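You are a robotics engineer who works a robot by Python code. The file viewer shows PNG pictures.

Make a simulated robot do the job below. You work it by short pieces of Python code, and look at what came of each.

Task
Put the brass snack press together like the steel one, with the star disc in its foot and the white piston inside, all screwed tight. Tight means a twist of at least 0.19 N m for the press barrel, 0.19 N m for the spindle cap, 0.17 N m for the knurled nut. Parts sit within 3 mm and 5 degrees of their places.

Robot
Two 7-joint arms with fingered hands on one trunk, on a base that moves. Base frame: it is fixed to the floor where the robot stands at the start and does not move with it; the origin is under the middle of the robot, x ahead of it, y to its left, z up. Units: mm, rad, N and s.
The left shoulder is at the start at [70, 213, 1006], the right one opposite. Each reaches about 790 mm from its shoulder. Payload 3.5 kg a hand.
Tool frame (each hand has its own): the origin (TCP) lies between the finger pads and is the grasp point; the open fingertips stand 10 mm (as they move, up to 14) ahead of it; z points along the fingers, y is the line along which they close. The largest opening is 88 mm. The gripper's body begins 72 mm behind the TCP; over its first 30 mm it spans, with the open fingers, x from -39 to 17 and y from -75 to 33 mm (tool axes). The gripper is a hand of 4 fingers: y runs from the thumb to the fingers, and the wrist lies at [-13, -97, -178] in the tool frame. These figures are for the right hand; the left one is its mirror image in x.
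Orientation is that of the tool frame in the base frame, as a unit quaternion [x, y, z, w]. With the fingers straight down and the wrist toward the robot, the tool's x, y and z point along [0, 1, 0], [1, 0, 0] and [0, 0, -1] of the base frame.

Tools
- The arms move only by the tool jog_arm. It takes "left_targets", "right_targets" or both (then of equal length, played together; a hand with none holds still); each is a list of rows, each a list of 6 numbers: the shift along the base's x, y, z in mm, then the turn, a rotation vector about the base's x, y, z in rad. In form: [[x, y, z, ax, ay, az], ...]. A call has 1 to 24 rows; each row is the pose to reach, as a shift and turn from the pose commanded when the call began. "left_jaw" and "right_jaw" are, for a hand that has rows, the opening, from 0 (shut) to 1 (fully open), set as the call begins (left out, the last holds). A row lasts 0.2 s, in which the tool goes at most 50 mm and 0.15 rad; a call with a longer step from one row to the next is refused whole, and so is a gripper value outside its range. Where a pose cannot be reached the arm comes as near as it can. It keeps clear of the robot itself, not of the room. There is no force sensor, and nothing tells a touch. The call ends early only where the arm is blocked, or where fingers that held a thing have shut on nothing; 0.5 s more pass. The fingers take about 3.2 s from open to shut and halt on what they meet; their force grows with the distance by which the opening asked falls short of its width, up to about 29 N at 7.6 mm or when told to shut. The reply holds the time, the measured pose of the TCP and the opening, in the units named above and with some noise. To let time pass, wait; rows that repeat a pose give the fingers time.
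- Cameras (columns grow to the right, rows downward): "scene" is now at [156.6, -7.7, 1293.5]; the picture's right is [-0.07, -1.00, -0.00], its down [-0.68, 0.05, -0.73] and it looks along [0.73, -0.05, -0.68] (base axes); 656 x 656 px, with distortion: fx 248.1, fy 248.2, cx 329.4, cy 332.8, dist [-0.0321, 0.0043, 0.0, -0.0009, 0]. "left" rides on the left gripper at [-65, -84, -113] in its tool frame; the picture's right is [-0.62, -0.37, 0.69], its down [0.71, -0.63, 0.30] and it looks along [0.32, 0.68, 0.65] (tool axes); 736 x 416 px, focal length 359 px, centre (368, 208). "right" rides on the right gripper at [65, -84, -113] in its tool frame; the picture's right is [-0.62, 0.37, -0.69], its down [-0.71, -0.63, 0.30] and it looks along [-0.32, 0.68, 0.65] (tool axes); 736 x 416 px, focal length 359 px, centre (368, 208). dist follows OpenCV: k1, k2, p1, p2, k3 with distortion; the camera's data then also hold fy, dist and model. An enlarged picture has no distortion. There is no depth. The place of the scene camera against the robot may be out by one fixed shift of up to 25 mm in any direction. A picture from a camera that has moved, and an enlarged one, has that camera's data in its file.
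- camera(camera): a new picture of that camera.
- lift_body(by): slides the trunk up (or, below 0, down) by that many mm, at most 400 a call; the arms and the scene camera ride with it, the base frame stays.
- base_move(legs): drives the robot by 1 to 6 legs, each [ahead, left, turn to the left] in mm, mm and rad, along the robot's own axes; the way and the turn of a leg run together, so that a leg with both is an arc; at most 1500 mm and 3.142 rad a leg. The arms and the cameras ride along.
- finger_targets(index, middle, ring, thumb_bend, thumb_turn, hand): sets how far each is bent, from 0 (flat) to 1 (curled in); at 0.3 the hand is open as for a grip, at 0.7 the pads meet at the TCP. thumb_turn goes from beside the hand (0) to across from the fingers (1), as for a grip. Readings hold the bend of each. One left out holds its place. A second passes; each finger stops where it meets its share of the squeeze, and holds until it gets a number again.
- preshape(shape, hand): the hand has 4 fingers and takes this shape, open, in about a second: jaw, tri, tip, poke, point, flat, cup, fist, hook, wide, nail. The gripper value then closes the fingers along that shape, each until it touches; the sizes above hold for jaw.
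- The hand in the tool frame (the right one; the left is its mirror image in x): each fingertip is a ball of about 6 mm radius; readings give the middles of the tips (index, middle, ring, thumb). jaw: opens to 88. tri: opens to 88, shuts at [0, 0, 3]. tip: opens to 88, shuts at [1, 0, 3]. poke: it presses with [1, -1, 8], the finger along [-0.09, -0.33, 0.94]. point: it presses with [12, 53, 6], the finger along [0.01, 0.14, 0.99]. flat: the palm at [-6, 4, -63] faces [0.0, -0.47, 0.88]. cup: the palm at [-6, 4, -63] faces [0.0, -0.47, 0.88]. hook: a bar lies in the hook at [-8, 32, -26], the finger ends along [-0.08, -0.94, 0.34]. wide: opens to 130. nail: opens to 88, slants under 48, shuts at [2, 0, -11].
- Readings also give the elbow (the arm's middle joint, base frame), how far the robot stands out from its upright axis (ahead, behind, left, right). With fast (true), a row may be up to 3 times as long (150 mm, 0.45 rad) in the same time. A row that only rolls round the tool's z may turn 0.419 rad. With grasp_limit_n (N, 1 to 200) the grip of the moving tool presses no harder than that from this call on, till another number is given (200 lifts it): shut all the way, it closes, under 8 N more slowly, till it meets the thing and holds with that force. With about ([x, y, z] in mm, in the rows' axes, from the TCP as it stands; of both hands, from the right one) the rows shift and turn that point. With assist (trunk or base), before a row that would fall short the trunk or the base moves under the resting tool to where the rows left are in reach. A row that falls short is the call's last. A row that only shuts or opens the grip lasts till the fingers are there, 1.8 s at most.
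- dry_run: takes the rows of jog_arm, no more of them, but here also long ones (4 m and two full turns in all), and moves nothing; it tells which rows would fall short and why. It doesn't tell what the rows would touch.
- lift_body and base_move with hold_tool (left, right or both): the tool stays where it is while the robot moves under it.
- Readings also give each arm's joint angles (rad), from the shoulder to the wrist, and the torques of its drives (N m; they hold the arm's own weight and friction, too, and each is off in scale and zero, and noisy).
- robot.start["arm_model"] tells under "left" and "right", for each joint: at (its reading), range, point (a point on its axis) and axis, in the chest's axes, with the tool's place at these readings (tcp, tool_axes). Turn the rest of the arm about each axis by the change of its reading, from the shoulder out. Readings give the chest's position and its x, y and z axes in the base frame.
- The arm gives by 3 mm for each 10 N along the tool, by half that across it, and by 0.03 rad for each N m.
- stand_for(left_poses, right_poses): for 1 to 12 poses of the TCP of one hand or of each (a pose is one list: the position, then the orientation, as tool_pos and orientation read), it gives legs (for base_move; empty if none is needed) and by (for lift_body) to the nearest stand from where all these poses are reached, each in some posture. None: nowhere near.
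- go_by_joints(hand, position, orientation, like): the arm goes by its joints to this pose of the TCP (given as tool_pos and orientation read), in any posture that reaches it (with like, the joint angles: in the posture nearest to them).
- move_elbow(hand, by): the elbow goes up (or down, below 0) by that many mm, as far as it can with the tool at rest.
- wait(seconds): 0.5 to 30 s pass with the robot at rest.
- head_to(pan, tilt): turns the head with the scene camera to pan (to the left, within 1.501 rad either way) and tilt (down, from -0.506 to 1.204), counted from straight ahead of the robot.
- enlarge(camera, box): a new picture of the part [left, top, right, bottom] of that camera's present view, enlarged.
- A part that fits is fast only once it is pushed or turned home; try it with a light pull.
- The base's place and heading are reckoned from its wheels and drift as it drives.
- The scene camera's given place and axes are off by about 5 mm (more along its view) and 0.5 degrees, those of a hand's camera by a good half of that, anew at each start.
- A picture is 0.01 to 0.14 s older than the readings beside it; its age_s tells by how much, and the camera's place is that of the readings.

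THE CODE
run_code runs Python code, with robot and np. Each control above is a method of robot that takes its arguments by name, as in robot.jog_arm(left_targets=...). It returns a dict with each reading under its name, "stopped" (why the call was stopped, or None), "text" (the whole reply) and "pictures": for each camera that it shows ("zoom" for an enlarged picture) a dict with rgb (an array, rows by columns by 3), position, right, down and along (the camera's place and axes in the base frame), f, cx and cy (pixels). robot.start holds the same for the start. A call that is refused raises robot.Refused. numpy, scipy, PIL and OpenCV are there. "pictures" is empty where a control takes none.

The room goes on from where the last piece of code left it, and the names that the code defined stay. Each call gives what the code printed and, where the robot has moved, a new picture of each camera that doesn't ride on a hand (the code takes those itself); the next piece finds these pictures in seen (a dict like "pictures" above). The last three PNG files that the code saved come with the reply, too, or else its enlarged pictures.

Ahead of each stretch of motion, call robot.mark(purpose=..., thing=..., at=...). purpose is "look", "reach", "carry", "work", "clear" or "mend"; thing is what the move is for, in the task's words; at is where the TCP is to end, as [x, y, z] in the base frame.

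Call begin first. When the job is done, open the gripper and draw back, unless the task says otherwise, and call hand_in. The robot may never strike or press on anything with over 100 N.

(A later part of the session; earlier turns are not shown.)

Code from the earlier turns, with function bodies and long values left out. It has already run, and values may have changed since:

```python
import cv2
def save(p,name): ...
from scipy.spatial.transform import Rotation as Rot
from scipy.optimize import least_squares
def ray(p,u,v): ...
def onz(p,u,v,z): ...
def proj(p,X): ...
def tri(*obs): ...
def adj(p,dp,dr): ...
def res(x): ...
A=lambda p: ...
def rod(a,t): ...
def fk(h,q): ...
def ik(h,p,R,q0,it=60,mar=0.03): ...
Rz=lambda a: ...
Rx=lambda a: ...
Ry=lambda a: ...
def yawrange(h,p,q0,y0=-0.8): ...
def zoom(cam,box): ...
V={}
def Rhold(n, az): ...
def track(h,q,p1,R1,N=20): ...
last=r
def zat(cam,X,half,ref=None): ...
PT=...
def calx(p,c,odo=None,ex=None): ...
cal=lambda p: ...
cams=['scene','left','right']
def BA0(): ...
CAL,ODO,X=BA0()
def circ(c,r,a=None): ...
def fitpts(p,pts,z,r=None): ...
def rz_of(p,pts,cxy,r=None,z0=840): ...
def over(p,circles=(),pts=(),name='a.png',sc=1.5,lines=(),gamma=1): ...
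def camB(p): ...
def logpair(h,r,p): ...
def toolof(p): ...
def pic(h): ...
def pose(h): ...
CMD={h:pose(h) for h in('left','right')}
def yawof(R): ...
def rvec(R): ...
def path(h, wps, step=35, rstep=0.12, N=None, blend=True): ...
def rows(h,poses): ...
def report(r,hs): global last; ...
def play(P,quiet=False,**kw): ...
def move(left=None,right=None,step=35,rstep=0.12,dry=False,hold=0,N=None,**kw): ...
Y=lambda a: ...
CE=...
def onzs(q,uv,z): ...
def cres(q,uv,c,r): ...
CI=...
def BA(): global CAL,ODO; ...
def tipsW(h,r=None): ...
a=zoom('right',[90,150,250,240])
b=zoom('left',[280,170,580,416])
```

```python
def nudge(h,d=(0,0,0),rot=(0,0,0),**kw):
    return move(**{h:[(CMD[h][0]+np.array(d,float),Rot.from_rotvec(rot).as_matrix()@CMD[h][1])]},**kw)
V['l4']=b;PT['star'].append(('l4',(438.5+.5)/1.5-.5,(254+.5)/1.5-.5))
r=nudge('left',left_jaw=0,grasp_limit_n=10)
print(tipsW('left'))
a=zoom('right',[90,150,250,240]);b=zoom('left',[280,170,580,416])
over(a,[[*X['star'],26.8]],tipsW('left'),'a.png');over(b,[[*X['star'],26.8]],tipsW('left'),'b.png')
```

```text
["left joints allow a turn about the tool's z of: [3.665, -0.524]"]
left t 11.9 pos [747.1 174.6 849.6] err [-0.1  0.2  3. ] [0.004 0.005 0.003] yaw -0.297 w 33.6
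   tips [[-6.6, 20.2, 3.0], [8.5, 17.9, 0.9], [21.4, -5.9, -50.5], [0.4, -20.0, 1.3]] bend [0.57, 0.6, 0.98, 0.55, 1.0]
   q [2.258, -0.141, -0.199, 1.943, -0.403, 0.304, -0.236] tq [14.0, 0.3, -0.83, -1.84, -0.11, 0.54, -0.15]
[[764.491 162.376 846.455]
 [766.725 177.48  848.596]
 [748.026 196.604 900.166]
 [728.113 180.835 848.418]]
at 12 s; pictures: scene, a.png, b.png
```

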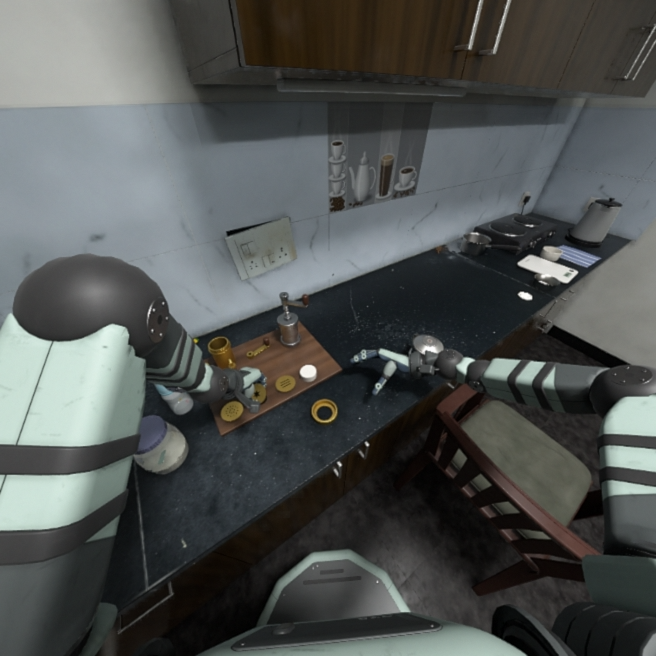

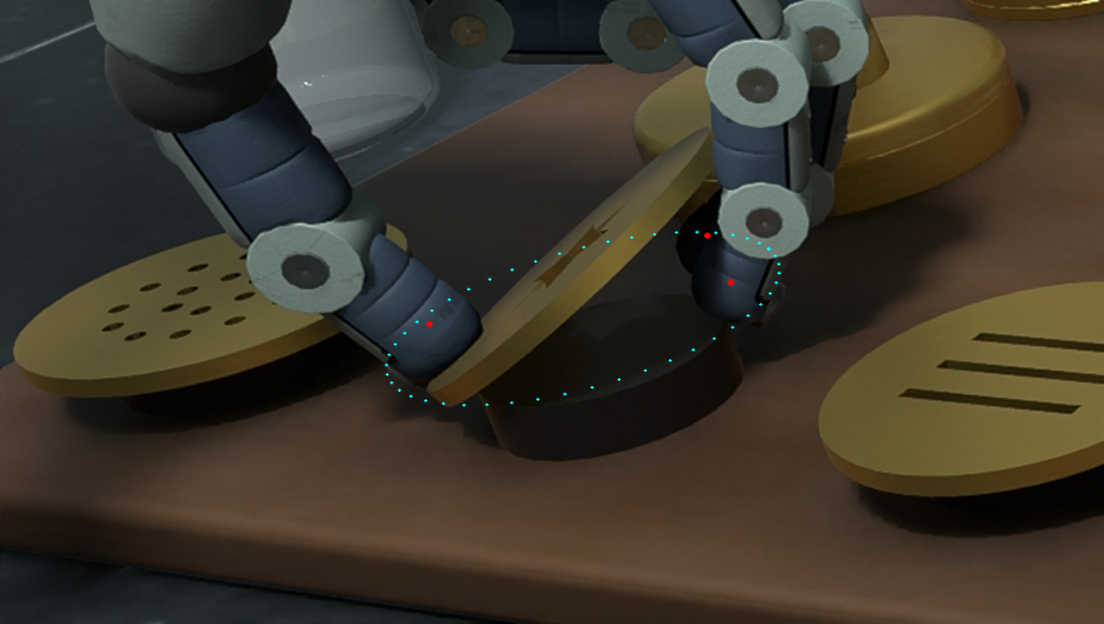

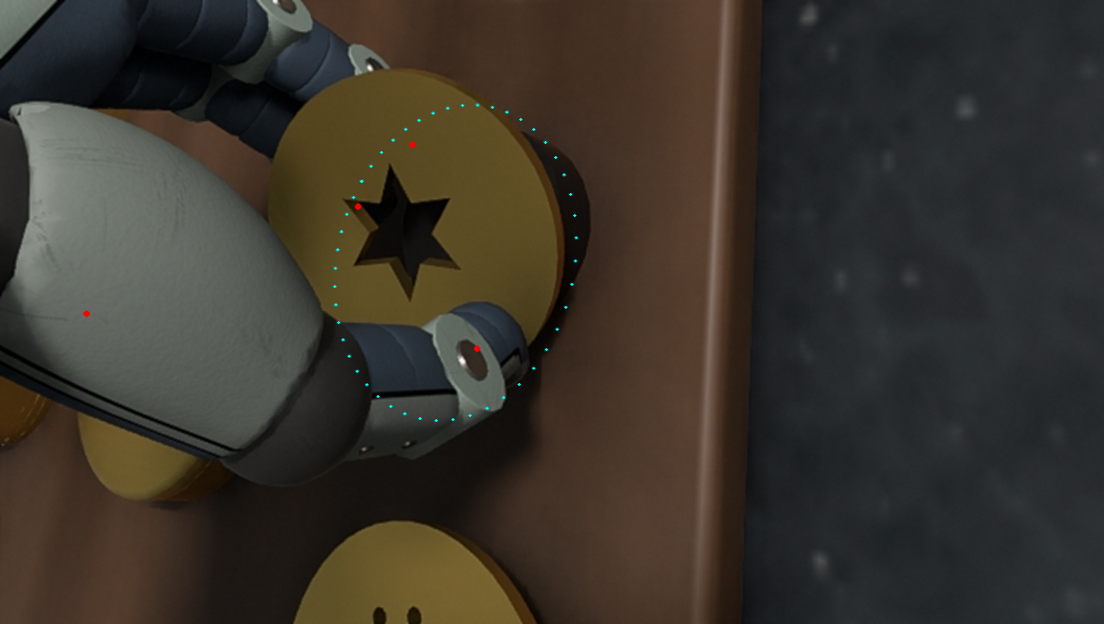

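```python
print(tri((cal(a),570/1.5,255/1.5),(cal(b),402/1.5,231/1.5)))
robot.mark(purpose='mend',thing='star disc',at=[747,174,848])
r=nudge('left',(0,0,1.5),left_jaw=0.8,hold=6)
print(tipsW('left'))
a=zoom('right',[90,150,250,240]);b=zoom('left',[280,170,580,416])
over(a,[[*X['star'],26.8]],tipsW('left'),'a.png');over(b,[[*X['star'],26.8]],tipsW('left'),'b.png')
```

```text
(array([747.679, 172.999, 854.559]), [0.4, 0.4])
["left joints allow a turn about the tool's z of: [3.665, -0.524]"]
left t 13.5 pos [749.3 175.3 849.3] err [2.1 0.9 1.2] [0.001 0.003 0.   ] yaw -0.3 w 69.5
   tips [[-6.8, 40.9, 2.5], [6.8, 41.0, 3.2], [21.4, -5.6, -46.3], [-0.2, -40.8, 3.3]] bend [0.38, 0.38, 0.95, 0.39, 0.98]
   q [2.262, -0.14, -0.201, 1.943, -0.405, 0.304, -0.237] tq [14.2, 0.35, -1.17, -1.72, 0.06, 0.38, -0.16]
[[786.329 156.678 846.673]
 [790.439 169.642 845.974]
 [750.393 197.302 895.635]
 [710.221 187.116 846.155]]
at 14 s; pictures: scene, a.png, b.png
```

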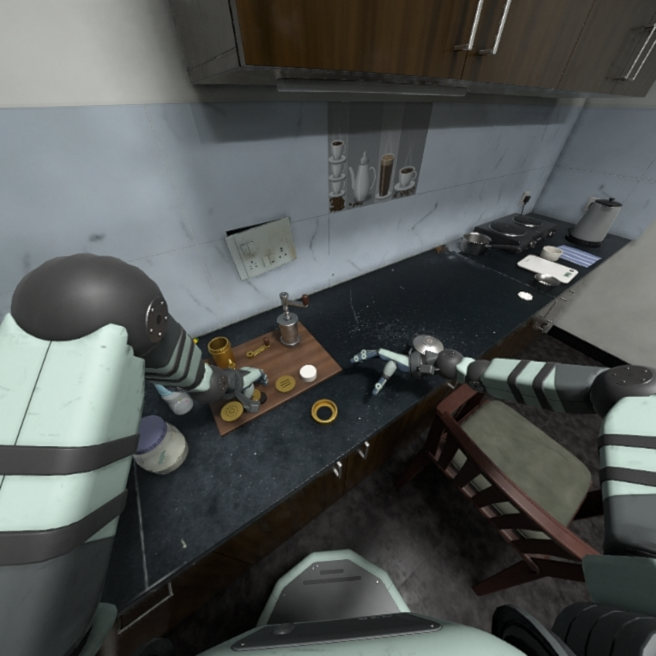

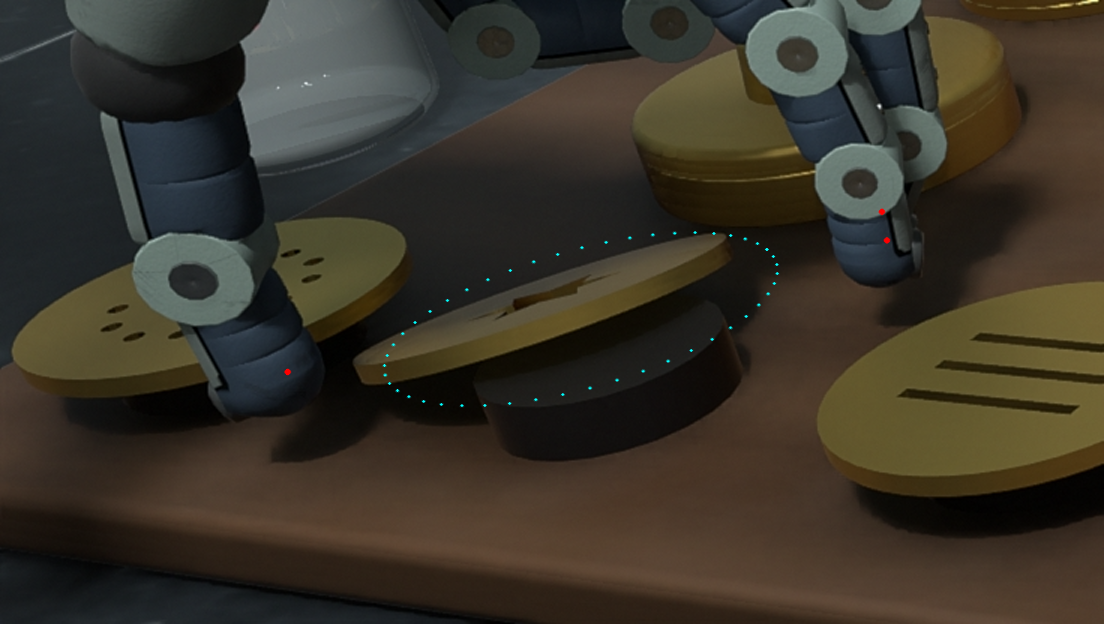

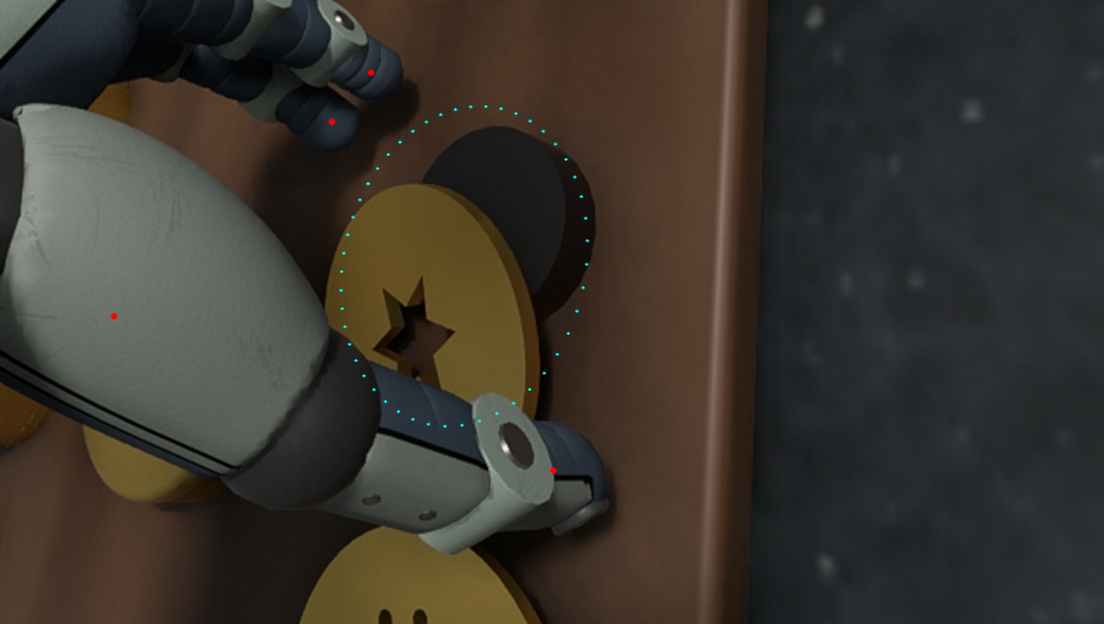

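```python
print(a['position'],a['along'],V['R3']['position'],V['R3']['along'])
def circ3(c,n,r,a):
    n=np.array(n,float)/np.linalg.norm(n);e1=np.cross([0,1,0],n);e1/=np.linalg.norm(e1);e2=np.cross(n,e1)
    return c+r*(np.cos(a)[:,None]*e1+np.sin(a)[:,None]*e2)
AA=np.linspace(0,2*np.pi,721)
def cres3(q,uv,c,n,r):
    U=proj(q,circ3(c,n,r,AA));uv=np.array(uv,float)
    i=np.argmin(((uv[:,None]-U[None,:-1])**2).sum(2),1);t=U[i+1]-U[i];t/=np.linalg.norm(t,axis=1)[:,None];e=uv-U[i]
    return e[:,0]*t[:,1]-e[:,1]*t[:,0]
un=lambda L,sc=1.5:(np.array(L,float)+.5)/sc-.5
oa=un([(353,360),(725,236),(550,268),(550,318),(650,278),(450,351)]);ob=un([(415,184),(327,290),(527,360),(490,240),(355,215)])
def f(x):return np.r_[cres3(cal(a),oa,x[:3],[x[3],x[4],1],26.8),cres3(cal(b),ob,x[:3],[x[3],x[4],1],26.8)]
s=least_squares(f,[742,195,843,0,.3]);print(s.x,s.fun)
c=zoom('scene',[215,355,290,430]);save(c,'a.png')
```

```text
[ 690.8 -201.9  995.2] [ 0.541  0.676 -0.5  ] [ 690.6 -201.9  995.2] [ 0.542  0.675 -0.5  ]
[745.707 191.131 843.083  -0.02    0.25 ] [-1.707  0.43   0.228 -0.691  0.019 -1.895 -1.826  0.971  1.579  1.819 -1.225]
at 14 s; pictures: a.png
```

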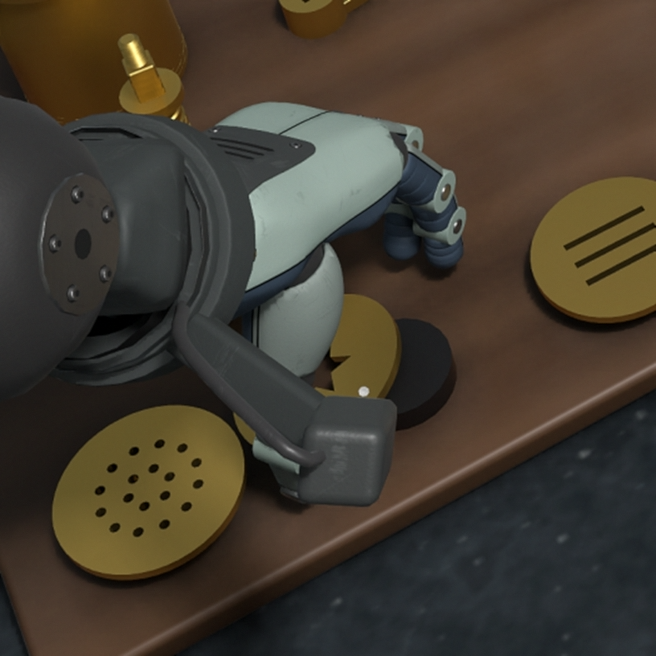

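```python
RG=Rot.from_rotvec([-.15,-.012,0]).as_matrix()@Y(.07)
r=move(left=[([745,191,847],RG),([745,190.8,842.3],RG)],left_jaw=0.73,step=12,rstep=.1)
print(tipsW('left'))
a=zoom('right',[90,150,250,240]);b=zoom('left',[280,170,580,416])
D=circ3(s.x[:3],[*s.x[3:],1],26.8,AA[::45])
over(a,[],np.r_[tipsW('left'),D],'a.png');over(b,[],np.r_[tipsW('left'),D],'b.png')
```

```text
["left joints allow a turn about the tool's z of: [3.84, -4.014]"]
left t 15.0 pos [745.8 189.8 844.5] err [ 0.8 -1.   2.2] [-0.001  0.004 -0.001] yaw 0.069 w 66.9
   tips [[-7.1, 38.8, 3.7], [8.0, 38.0, 3.2], [21.4, -5.6, -46.3], [0.3, -38.1, 3.3]] bend [0.4, 0.41, 0.95, 0.39, 0.99]
   q [2.26, -0.093, -0.154, 1.995, -0.255, 0.386, 0.138] tq [14.21, 0.21, -0.88, -1.6, 0.27, 0.45, -0.13]
[[785.042 184.975 841.788]
 [783.199 199.885 840.005]
 [738.385 217.538 887.025]
 [707.814 186.996 841.262]]
at 15 s; pictures: scene, a.png, b.png
```

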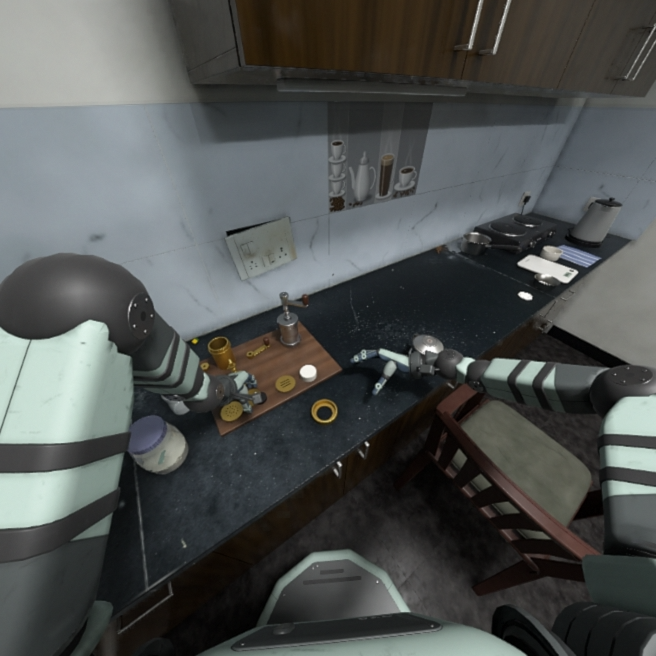

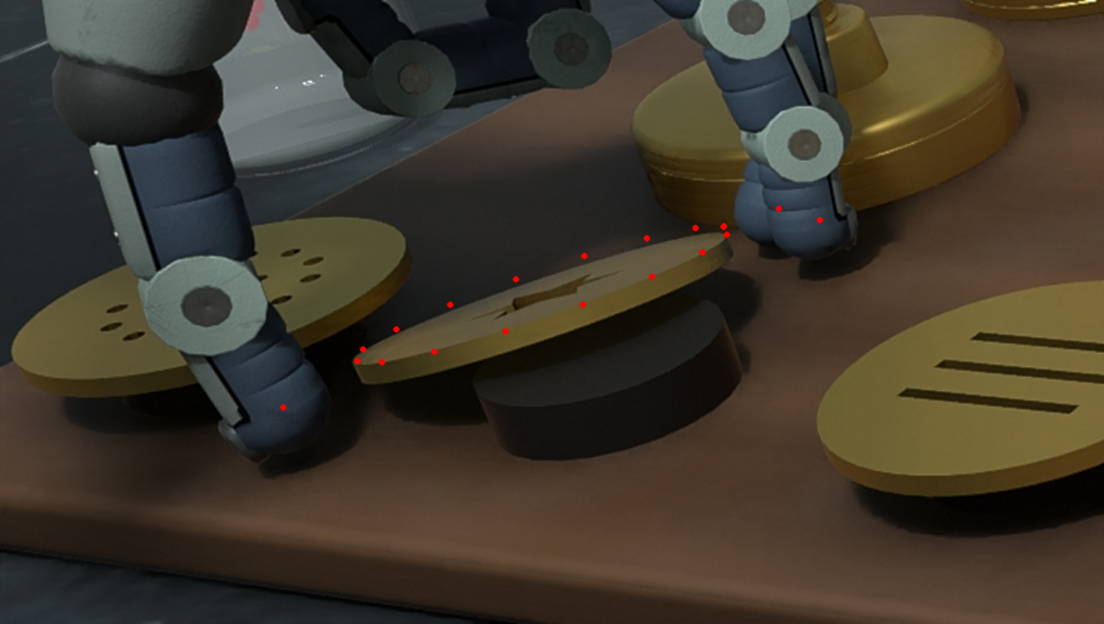

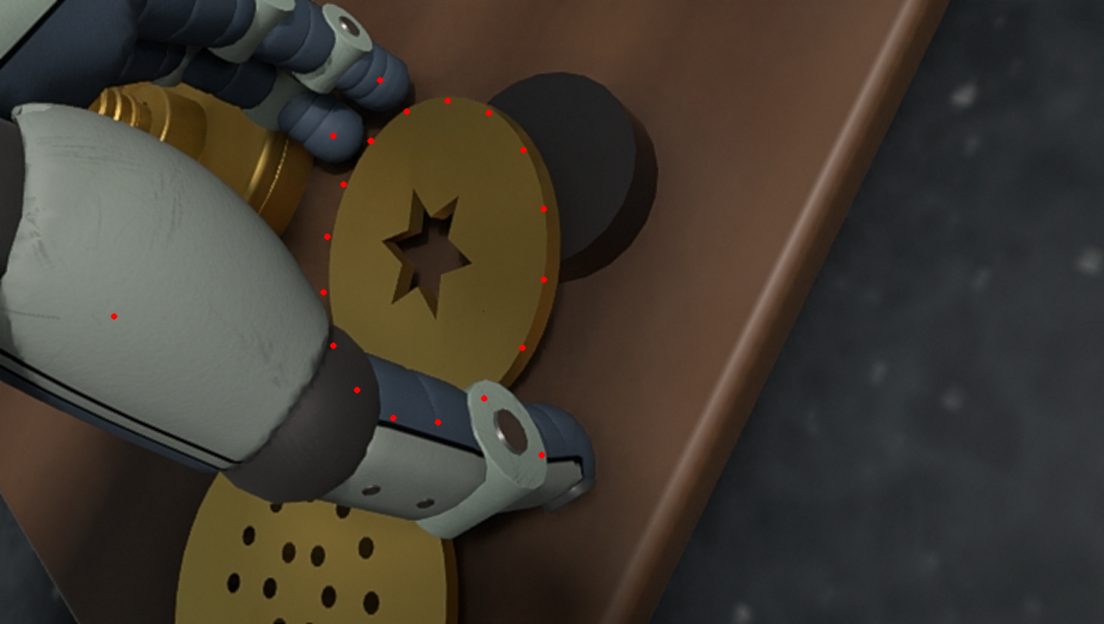

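```python
r=nudge('left',(0,0.5,-1),left_jaw=0.55,grasp_limit_n=5,hold=5)
print(tipsW('left'))
a=zoom('right',[90,150,250,240]);b=zoom('left',[280,170,580,416])
over(a,[],np.r_[tipsW('left')],'a.png');over(b,[],np.r_[tipsW('left')],'b.png')
```

```text
["left joints allow a turn about the tool's z of: [3.84, -4.014]"]
left t 16.7 pos [746.9 192.1 842.4] err [1.9 0.8 1.1] [ 0.002 -0.001 -0.003] yaw 0.067 w 51.2
   tips [[-7.1, 30.1, 3.2], [6.1, 29.7, 3.0], [20.8, -5.9, -51.1], [-0.2, -32.0, 2.7]] bend [0.48, 0.48, 0.98, 0.45, 1.0]
   q [2.257, -0.091, -0.157, 1.991, -0.257, 0.391, 0.131] tq [12.52, -0.13, -0.87, -0.43, 0.17, -0.12, -0.15]
[[777.4   186.668 840.417]
 [776.129 199.696 838.657]
 [738.96  219.807 889.884]
 [714.979 189.391 839.72 ]]
at 17 s; pictures: scene, a.png, b.png
```

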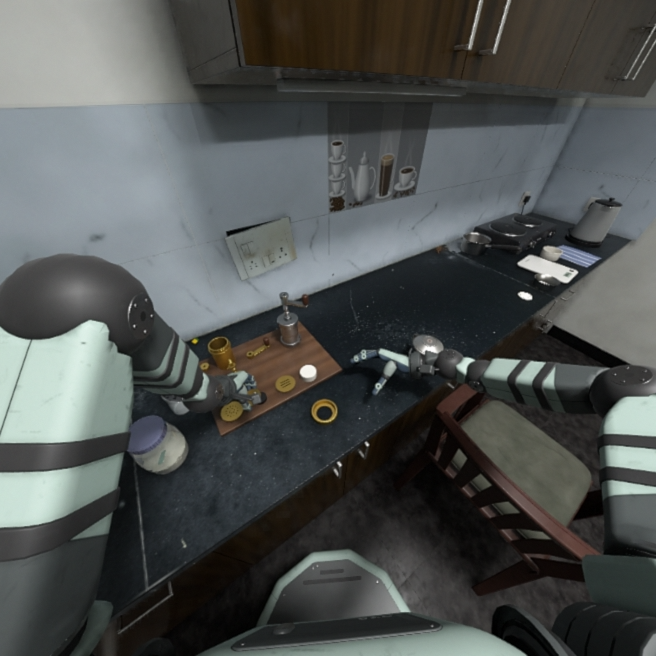

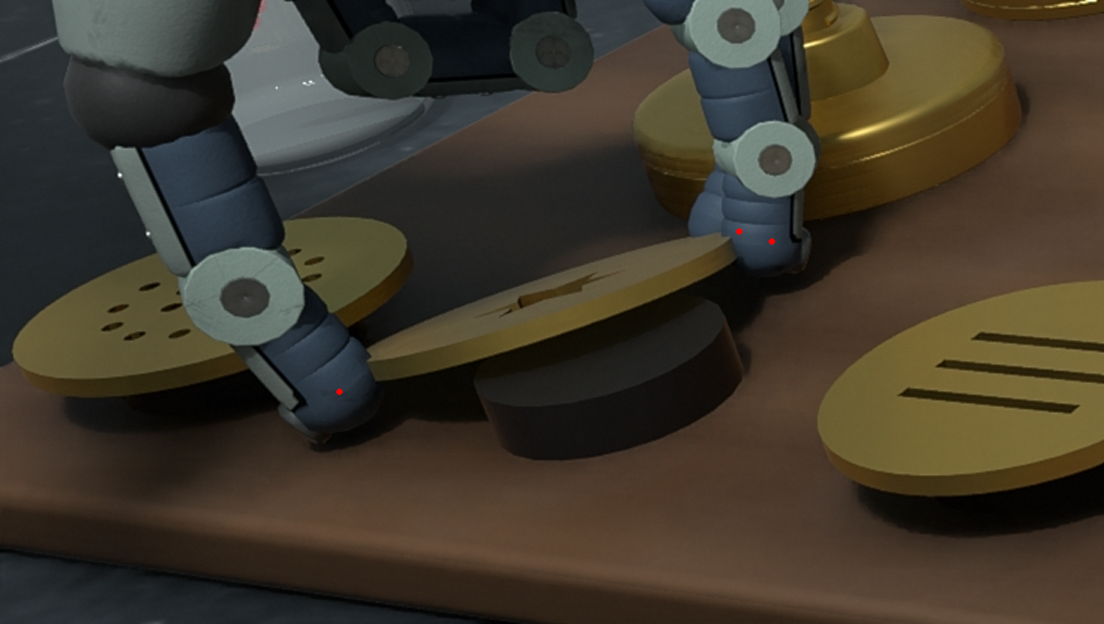

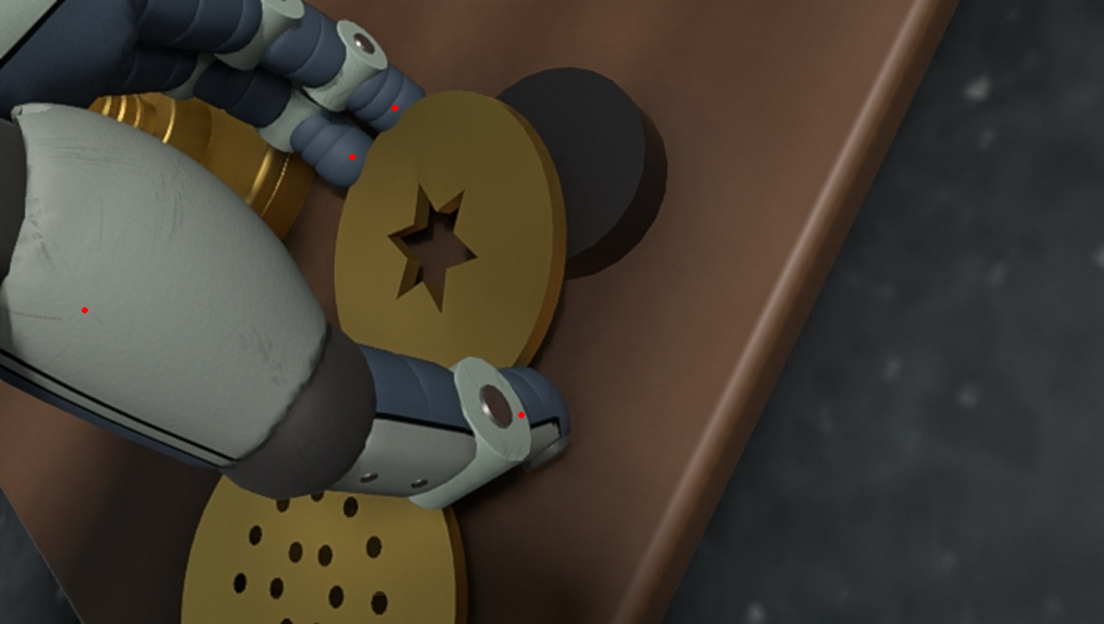

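```python
def level(n):
    n=np.array(n,float)/np.linalg.norm(n);ax=np.cross(n,[0,0,1]);return Rot.from_rotvec(ax/np.linalg.norm(ax)*np.arccos(n[2])).as_matrix()
RL=level([-.02,.27,1])@CMD['left'][1]
robot.mark(purpose='carry',thing='star disc',at=[699,0,848])
r=move(left=[([745,191,862],CMD['left'][1]),([738,170,885],Rz(-.1)@RL),([703,20,882],Rz(-.9)@RL),([699,-.4,860],Rz(-.97)@RL)],step=25)
a=zoom('right',[70,215,320,385]);b=zoom('left',[300,190,600,380]);c=zoom('scene',[295,380,351,436])
save(a,'a.png');save(b,'b.png');save(c,'c.png')
```

```text
["left joints allow a turn about the tool's z of: [2.793, -0.349]"]
left t 19.9 pos [699.   -1.8 860.5] err [-0.  -1.4  0.5] [-0.001  0.005 -0.   ] yaw -0.9 w 47.6
   tips [[-6.5, 30.3, 2.7], [6.1, 29.7, 3.0], [20.9, -4.9, -46.7], [-0.5, -31.4, 2.9]] bend [0.48, 0.48, 0.95, 0.49, 1.0]
   q [2.318, -0.178, 0.311, 1.955, -0.161, 0.243, -0.621] tq [13.41, 3.37, 0.58, -1.72, -0.18, 0.41, -0.17]
at 20 s; pictures: scene, a.png, b.png, c.png
```

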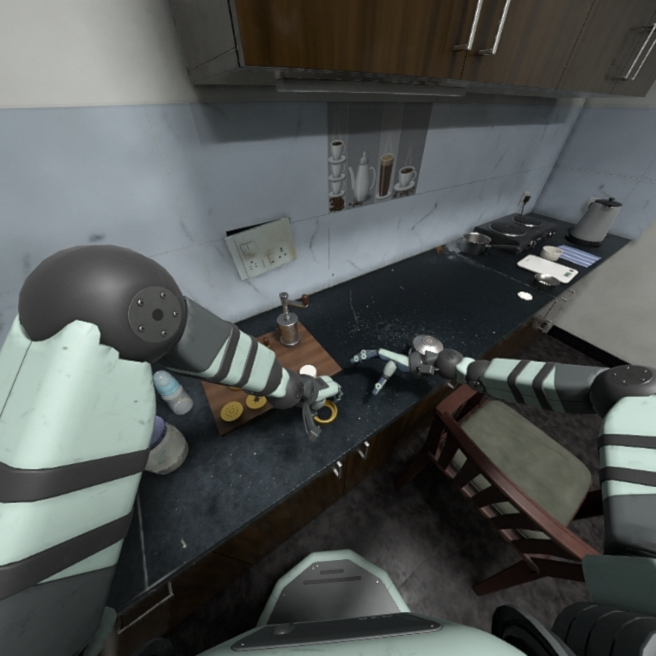

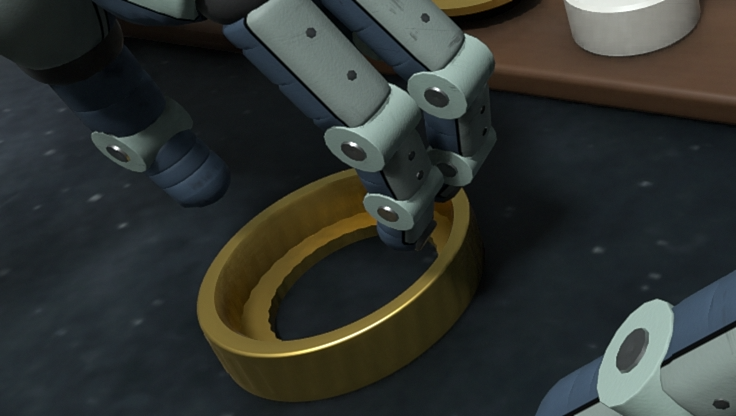

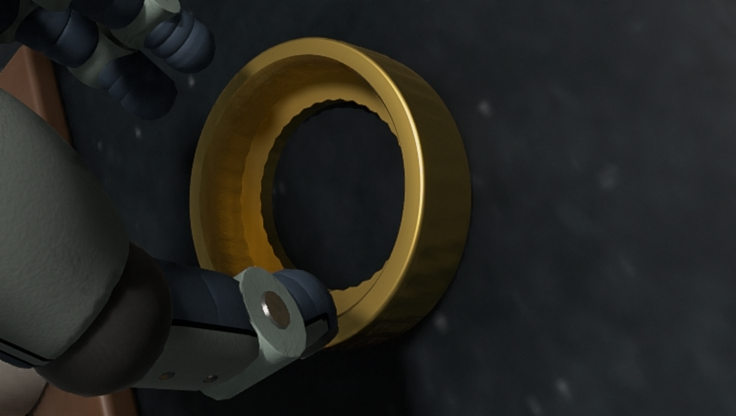

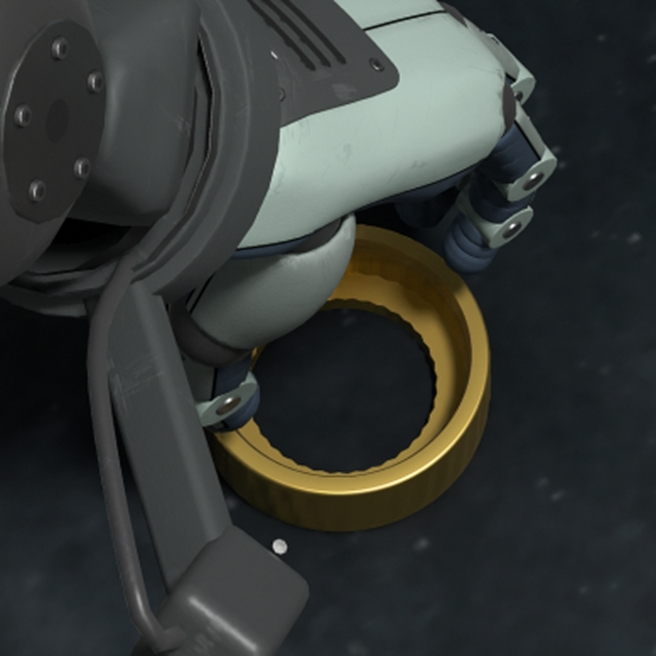

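```python
V['l5']=b
a=zoom('right',[90,150,250,240]);c=zoom('scene',[220,360,290,430])
save(a,'a.png');save(c,'c.png')
```

```text
at 20 s; pictures: a.png, c.png
```

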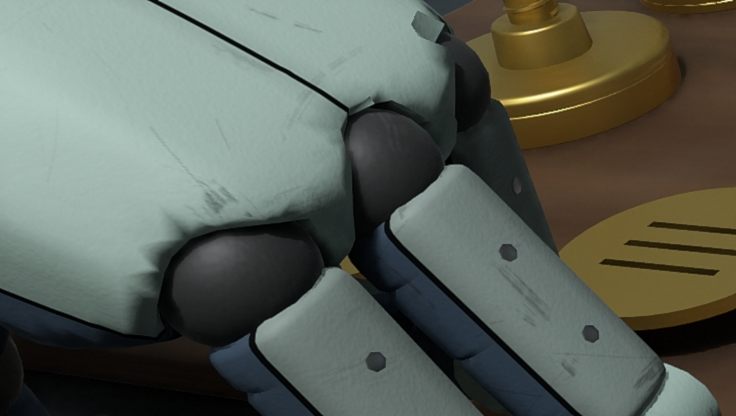

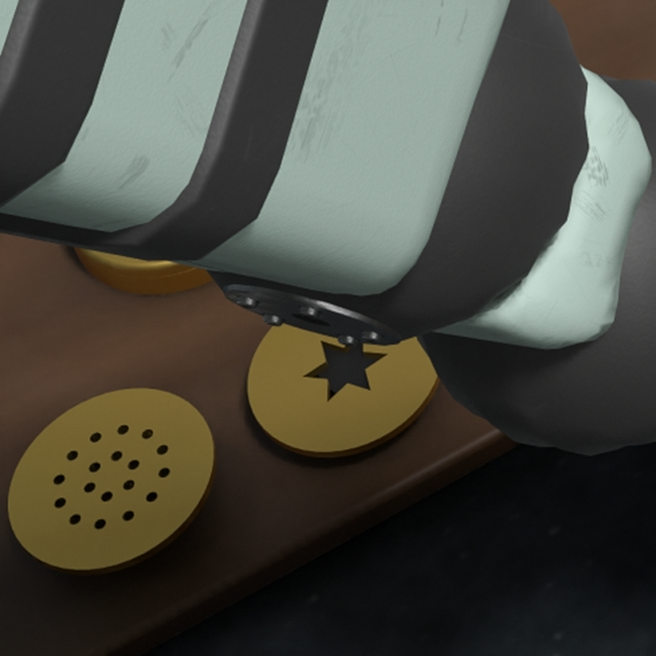

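```python
ps=onz(cal(c),345,365,844.4);print(ps,fitpts(c,[(248,390),(325,452),(400,423),(439,373),(270,331),(270,431)],844.4,26.8))
robot.mark(purpose='mend',thing='star disc',at=[*ps[:2],844])
r=move(left=[([703,25,880],Rz(-.85)@RL),([ps[0]-3,ps[1]-15,876],Y(-.25)),([ps[0],ps[1],860],Y(-.2))],left_jaw=0.8,step=35)
a=zoom('right',[90,150,250,240]);b=zoom('left',[280,170,580,416])
over(a,[[*ps,26.8]],np.r_[tipsW('left')],'a.png');over(b,[[*ps,26.8]],np.r_[tipsW('left')],'b.png')
```

```text
[738.435 174.192 844.4  ] (array([738.666, 173.849,  20.   ]), np.float64(0.49))
["left joints allow a turn about the tool's z of: [3.665, -4.014]"]
left t 22.5 pos [740.1 173.9 860.4] err [ 1.7 -0.3  0.4] [ 0.001  0.    -0.002] yaw -0.202 w 69.2
   tips [[-8.2, 41.4, 3.5], [6.7, 41.2, 2.4], [20.9, -4.9, -46.7], [0.9, -42.6, 1.9]] bend [0.38, 0.38, 0.95, 0.39, 0.99]
   q [2.334, 0.098, 0.077, 2.018, -0.033, 0.312, -0.26] tq [13.98, -0.97, 0.98, -1.58, 0.1, 0.37, -0.14]
at 23 s; pictures: scene, a.png, b.png
```

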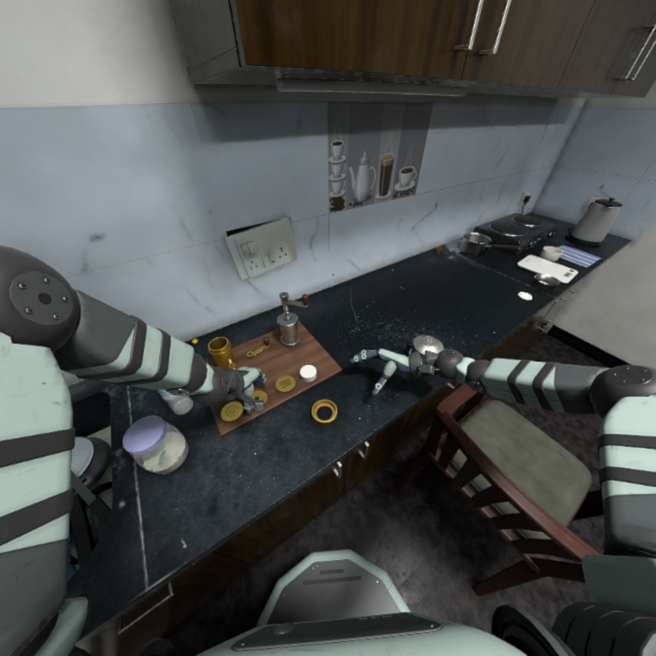

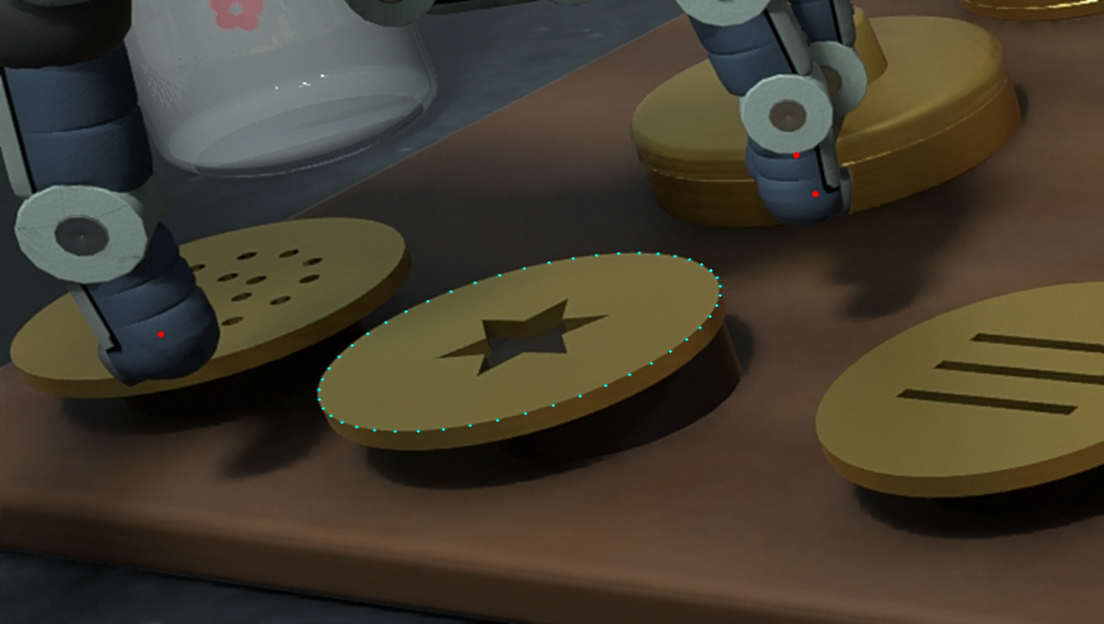

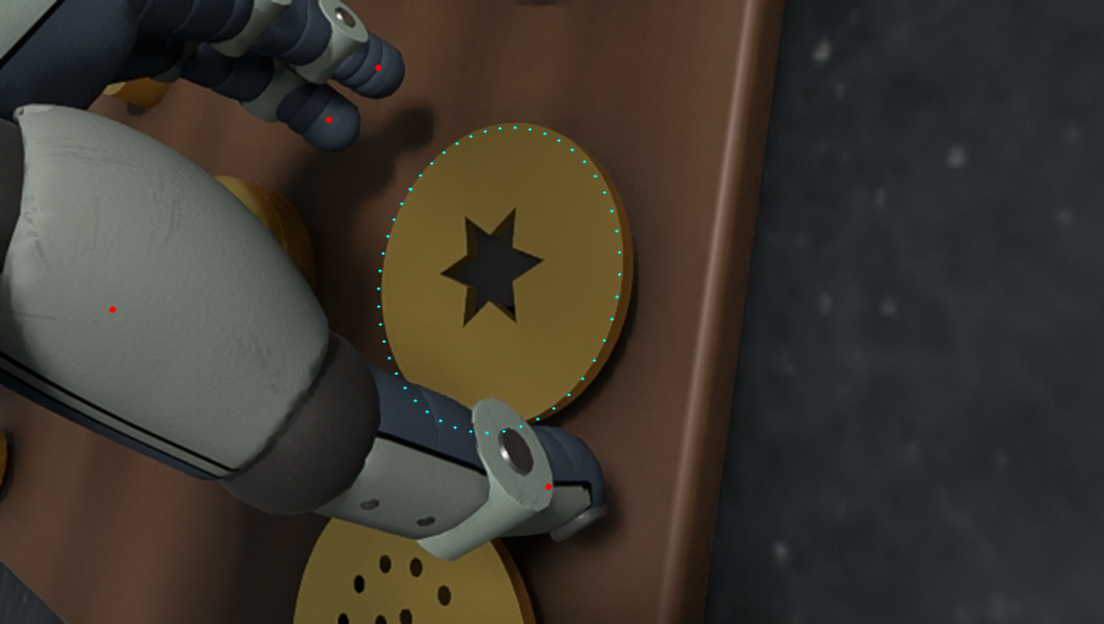

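```python
r=move(left=[([ps[0]+.7,ps[1],843.0],Y(-.2))],step=10,quiet=True)
r=nudge('left',left_jaw=0.45,grasp_limit_n=7)
print(tipsW('left'))
a=zoom('right',[90,150,250,240]);b=zoom('left',[280,170,580,416])
over(a,[[*ps,26.8]],np.r_[tipsW('left')],'a.png');over(b,[[*ps,26.8]],np.r_[tipsW('left')],'b.png')
```

```text
["left joints allow a turn about the tool's z of: [3.665, -4.189]"]
left t 24.8 pos [738.9 174.1 845.4] err [-0.2 -0.1  2.4] [ 0.003 -0.001 -0.004] yaw -0.204 w 47.1
   tips [[-9.2, 30.8, 2.5], [6.8, 30.2, 3.0], [20.7, -6.4, -50.3], [-0.2, -30.5, 2.9]] bend [0.48, 0.48, 0.98, 0.49, 1.0]
   q [2.281, 0.096, 0.077, 2.0, -0.038, 0.347, -0.267] tq [13.72, -0.6, 0.87, -1.59, 0.04, 0.41, -0.18]
[[767.215 158.848 842.885]
 [769.874 174.639 842.432]
 [736.814 195.519 895.768]
 [709.016 180.097 842.502]]
at 25 s; pictures: scene, a.png, b.png
```

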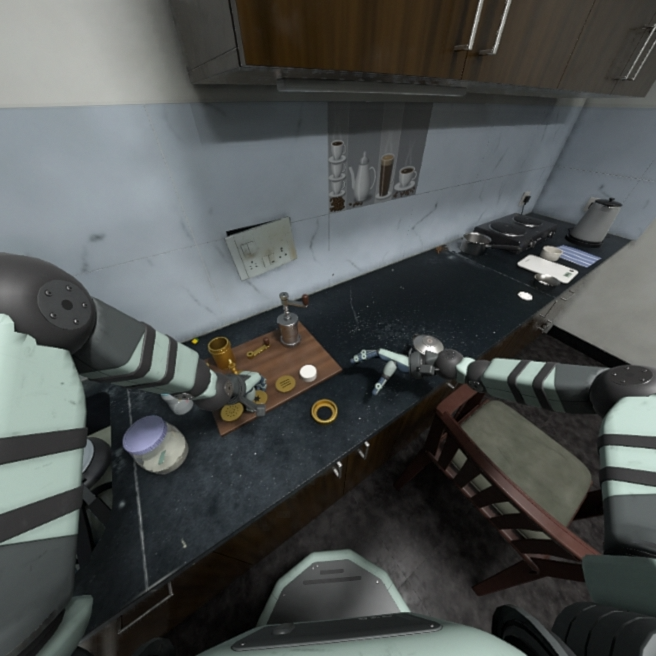

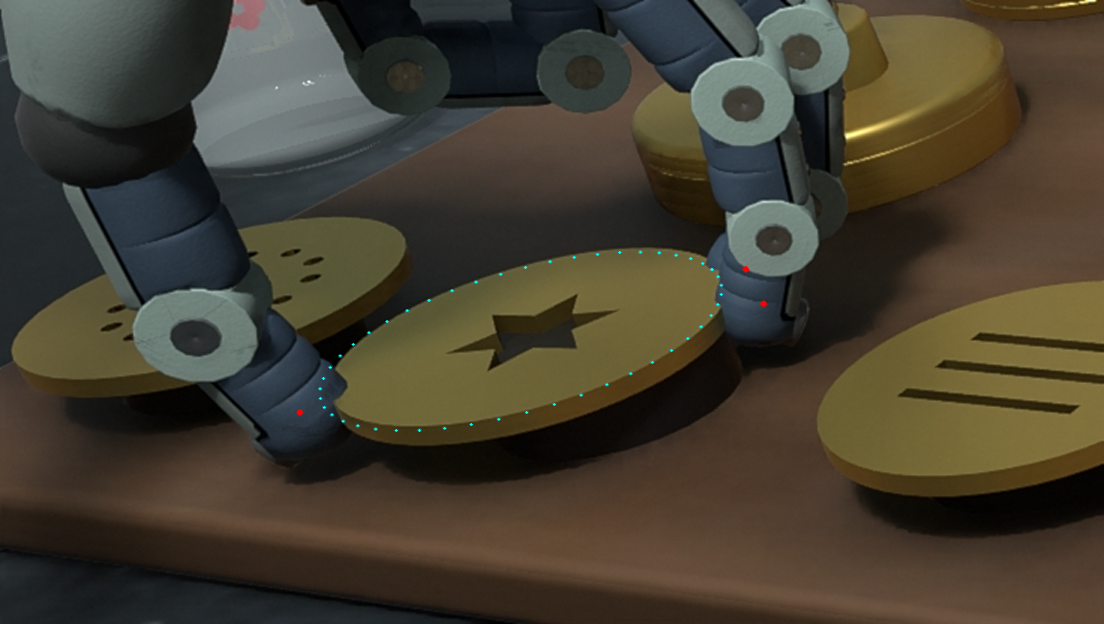

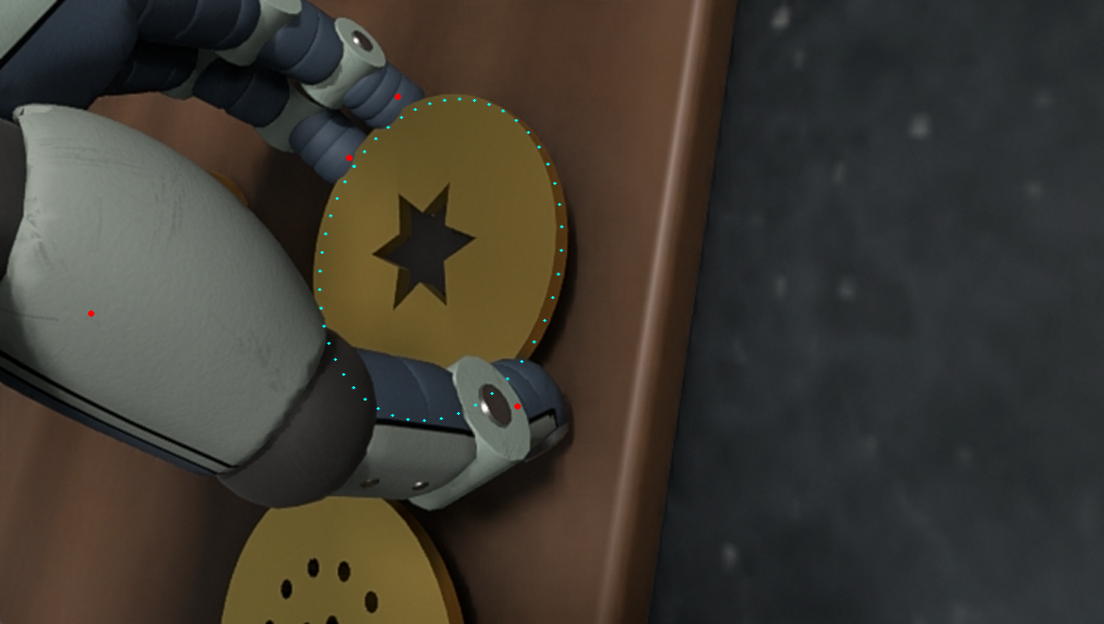

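```python
robot.mark(purpose='carry',thing='star disc',at=[699,0,849])
def gold(p):
    h=cv2.cvtColor(p['rgb'],cv2.COLOR_RGB2HSV);return (h[...,0]>16)&(h[...,0]<32)&(h[...,1]>110)&(h[...,2]>60)
m0=gold(b)
r=nudge('left',(0,0,16),step=8)
b=zoom('left',[280,170,580,416]);m1=gold(b);sl=np.s_[40:260,200:420]
iou=(m0&m1)[sl].sum()/(m0|m1)[sl].sum();print(iou)
if iou>.85:
    r=move(left=[([730,145,868],Y(-.3)),([702,20,866],Y(-.85)),([699,-.4,858],Y(-.95))],step=25)
a=zoom('right',[70,215,320,385]);b=zoom('left',[300,190,600,380]);c=zoom('scene',[295,380,351,436])
save(a,'a.png');save(b,'b.png');save(c,'c.png')
```

```text
["left joints allow a turn about the tool's z of: [3.665, -4.189]"]
left t 25.8 pos [739.7 173.8 861.1] err [ 0.5 -0.4  2.1] [ 0.001 -0.001 -0.003] yaw -0.203 w 47.1
   tips [[-8.4, 30.0, 4.3], [6.8, 30.2, 3.0], [20.6, -3.6, -54.8], [0.0, -30.7, 2.1]] bend [0.48, 0.48, 1.0, 0.49, 1.0]
   q [2.334, 0.094, 0.079, 2.016, -0.031, 0.312, -0.258] tq [14.08, -0.64, 1.07, -1.82, 0.11, 0.37, -0.12]
0.9486701523073425
["left joints allow a turn about the tool's z of: [2.967, -0.698]"]
left t 28.5 pos [697.7  -0.  860.3] err [-1.3  0.4  2.3] [-0.001  0.004 -0.001] yaw -0.951 w 47.1
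   tips [[-8.4, 30.0, 4.3], [6.8, 30.2, 3.0], [20.6, -3.6, -54.8], [0.0, -30.7, 2.1]] bend [0.48, 0.48, 1.0, 0.5, 1.0]
   q [2.272, -0.094, 0.276, 1.895, -0.271, 0.112, -0.702] tq [14.5, 2.67, 1.24, -1.74, -0.42, 0.29, -0.19]
at 29 s; pictures: scene, a.png, b.png, c.png
```

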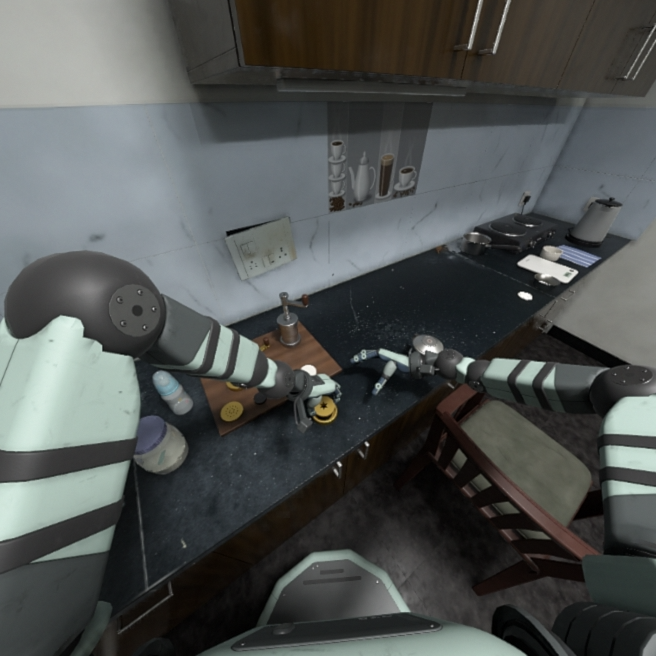

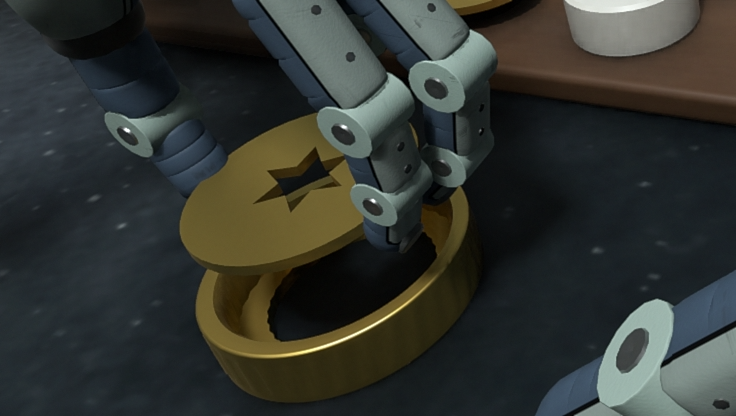

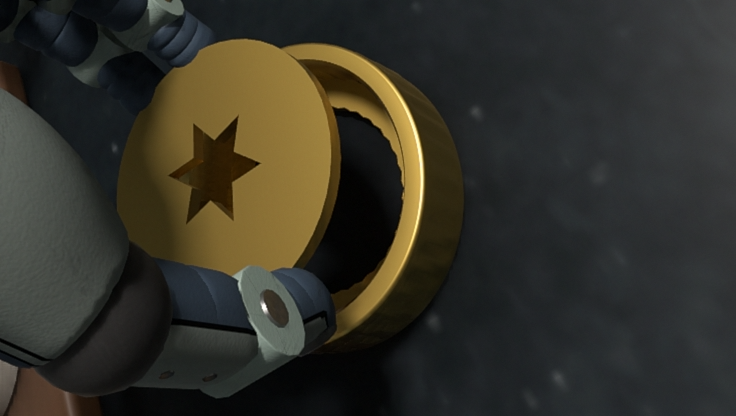

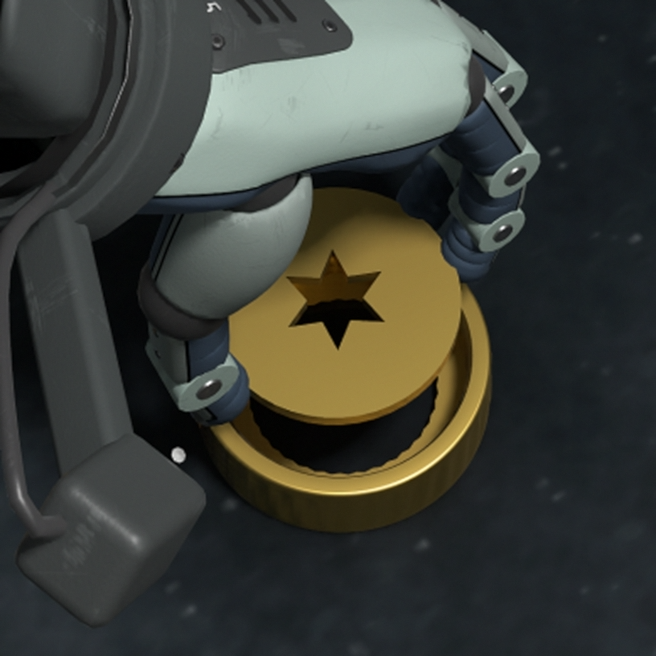

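```python
def relfit(pics,ref,obj,x0,prior=1.5,tilt=True,show=True,ptobs=()):
    # ref: list of (i,uv,centre,r); obj: list of (i,uv,dz,r) on one axis; returns origin, normal
    Q=[cal(p) for p in pics]
    def f(x):
        q=[dict(Qi,position=Qi['position']+x[5+3*i:8+3*i]) for i,Qi in enumerate(Q)]
        n=np.array([x[3],x[4],1]);n/=np.linalg.norm(n);r=[]
        for i,uv,c,rr in ref:r+=list(cres3(q[i],uv,np.array(c),[0,0,1],rr))
        for i,uv,dz,rr in obj:r+=list(cres3(q[i],uv,x[:3]+dz*n,n,rr))
        for i,uv,dz in ptobs:r+=list(2*(proj(q[i],x[:3]+dz*n)[0]-uv))
        return np.r_[r,x[5:]/prior,x[3:5]/(.1 if tilt else .002)]
    s=least_squares(f,np.r_[x0,0,0,np.zeros(3*len(pics))],loss='soft_l1',x_scale='jac')
    if show:print('obj',s.x[:3].round(2),'n',s.x[3:5].round(3),'cam shifts',s.x[5:].round(1),'rms',np.sqrt(np.mean(s.fun**2)).round(2),'max',np.abs(s.fun).max().round(1))
    return s.x[:3],np.r_[s.x[3:5],1]
RC=X['ring'][:2].copy()
ref=[(0,[(213,306),(260,341),(330,331),(400,287),(451,219)],[*RC,838.1],28.27),(0,[(196,312),(468,210)],[*RC,837.8],32.24),(0,[(290,402),(390,374),(455,322)],[*RC,821.65],32.27),
(1,[(310,57),(380,96),(411,185),(392,265)],[*RC,838.1],28.27),(1,[(310,43)],[*RC,837.8],32.24),(1,[(464,205),(440,290),(440,118)],[*RC,821.65],32.27),
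(2,[(340,478),(472,355),(430,444),(260,453)],[*RC,838.1],28.27),(2,[(355,532),(450,494),(260,501)],[*RC,821.65],32.27)]
obj=[(0,[(180,228),(240,267),(320,246),(290,121),(240,148)],0,26.85),(1,[(245,39),(331,150),(117,190),(300,250),(303,68),(131,137)],0,26.85),(2,[(335,419),(461,305),(350,187),(420,218),(430,377),(260,395)],0,26.85)]
pd,nd=relfit([a,b,c],ref,obj,[698,0,859],ptobs=[(0,(303,178),0),(1,(213.5,170),0),(2,(335.5,298.5),0)])
print(RC)
```

```text
obj [699.05   0.54 861.18] n [-0.014 -0.026] cam shifts [ 0.2 -1.4  0.8  1.8  0.4  0.9 -0.1 -0.2  0.3] rms 2.04 max 7.7
[698.92   -0.376]
at 29 s; pictures: none, as the robot has not moved
```

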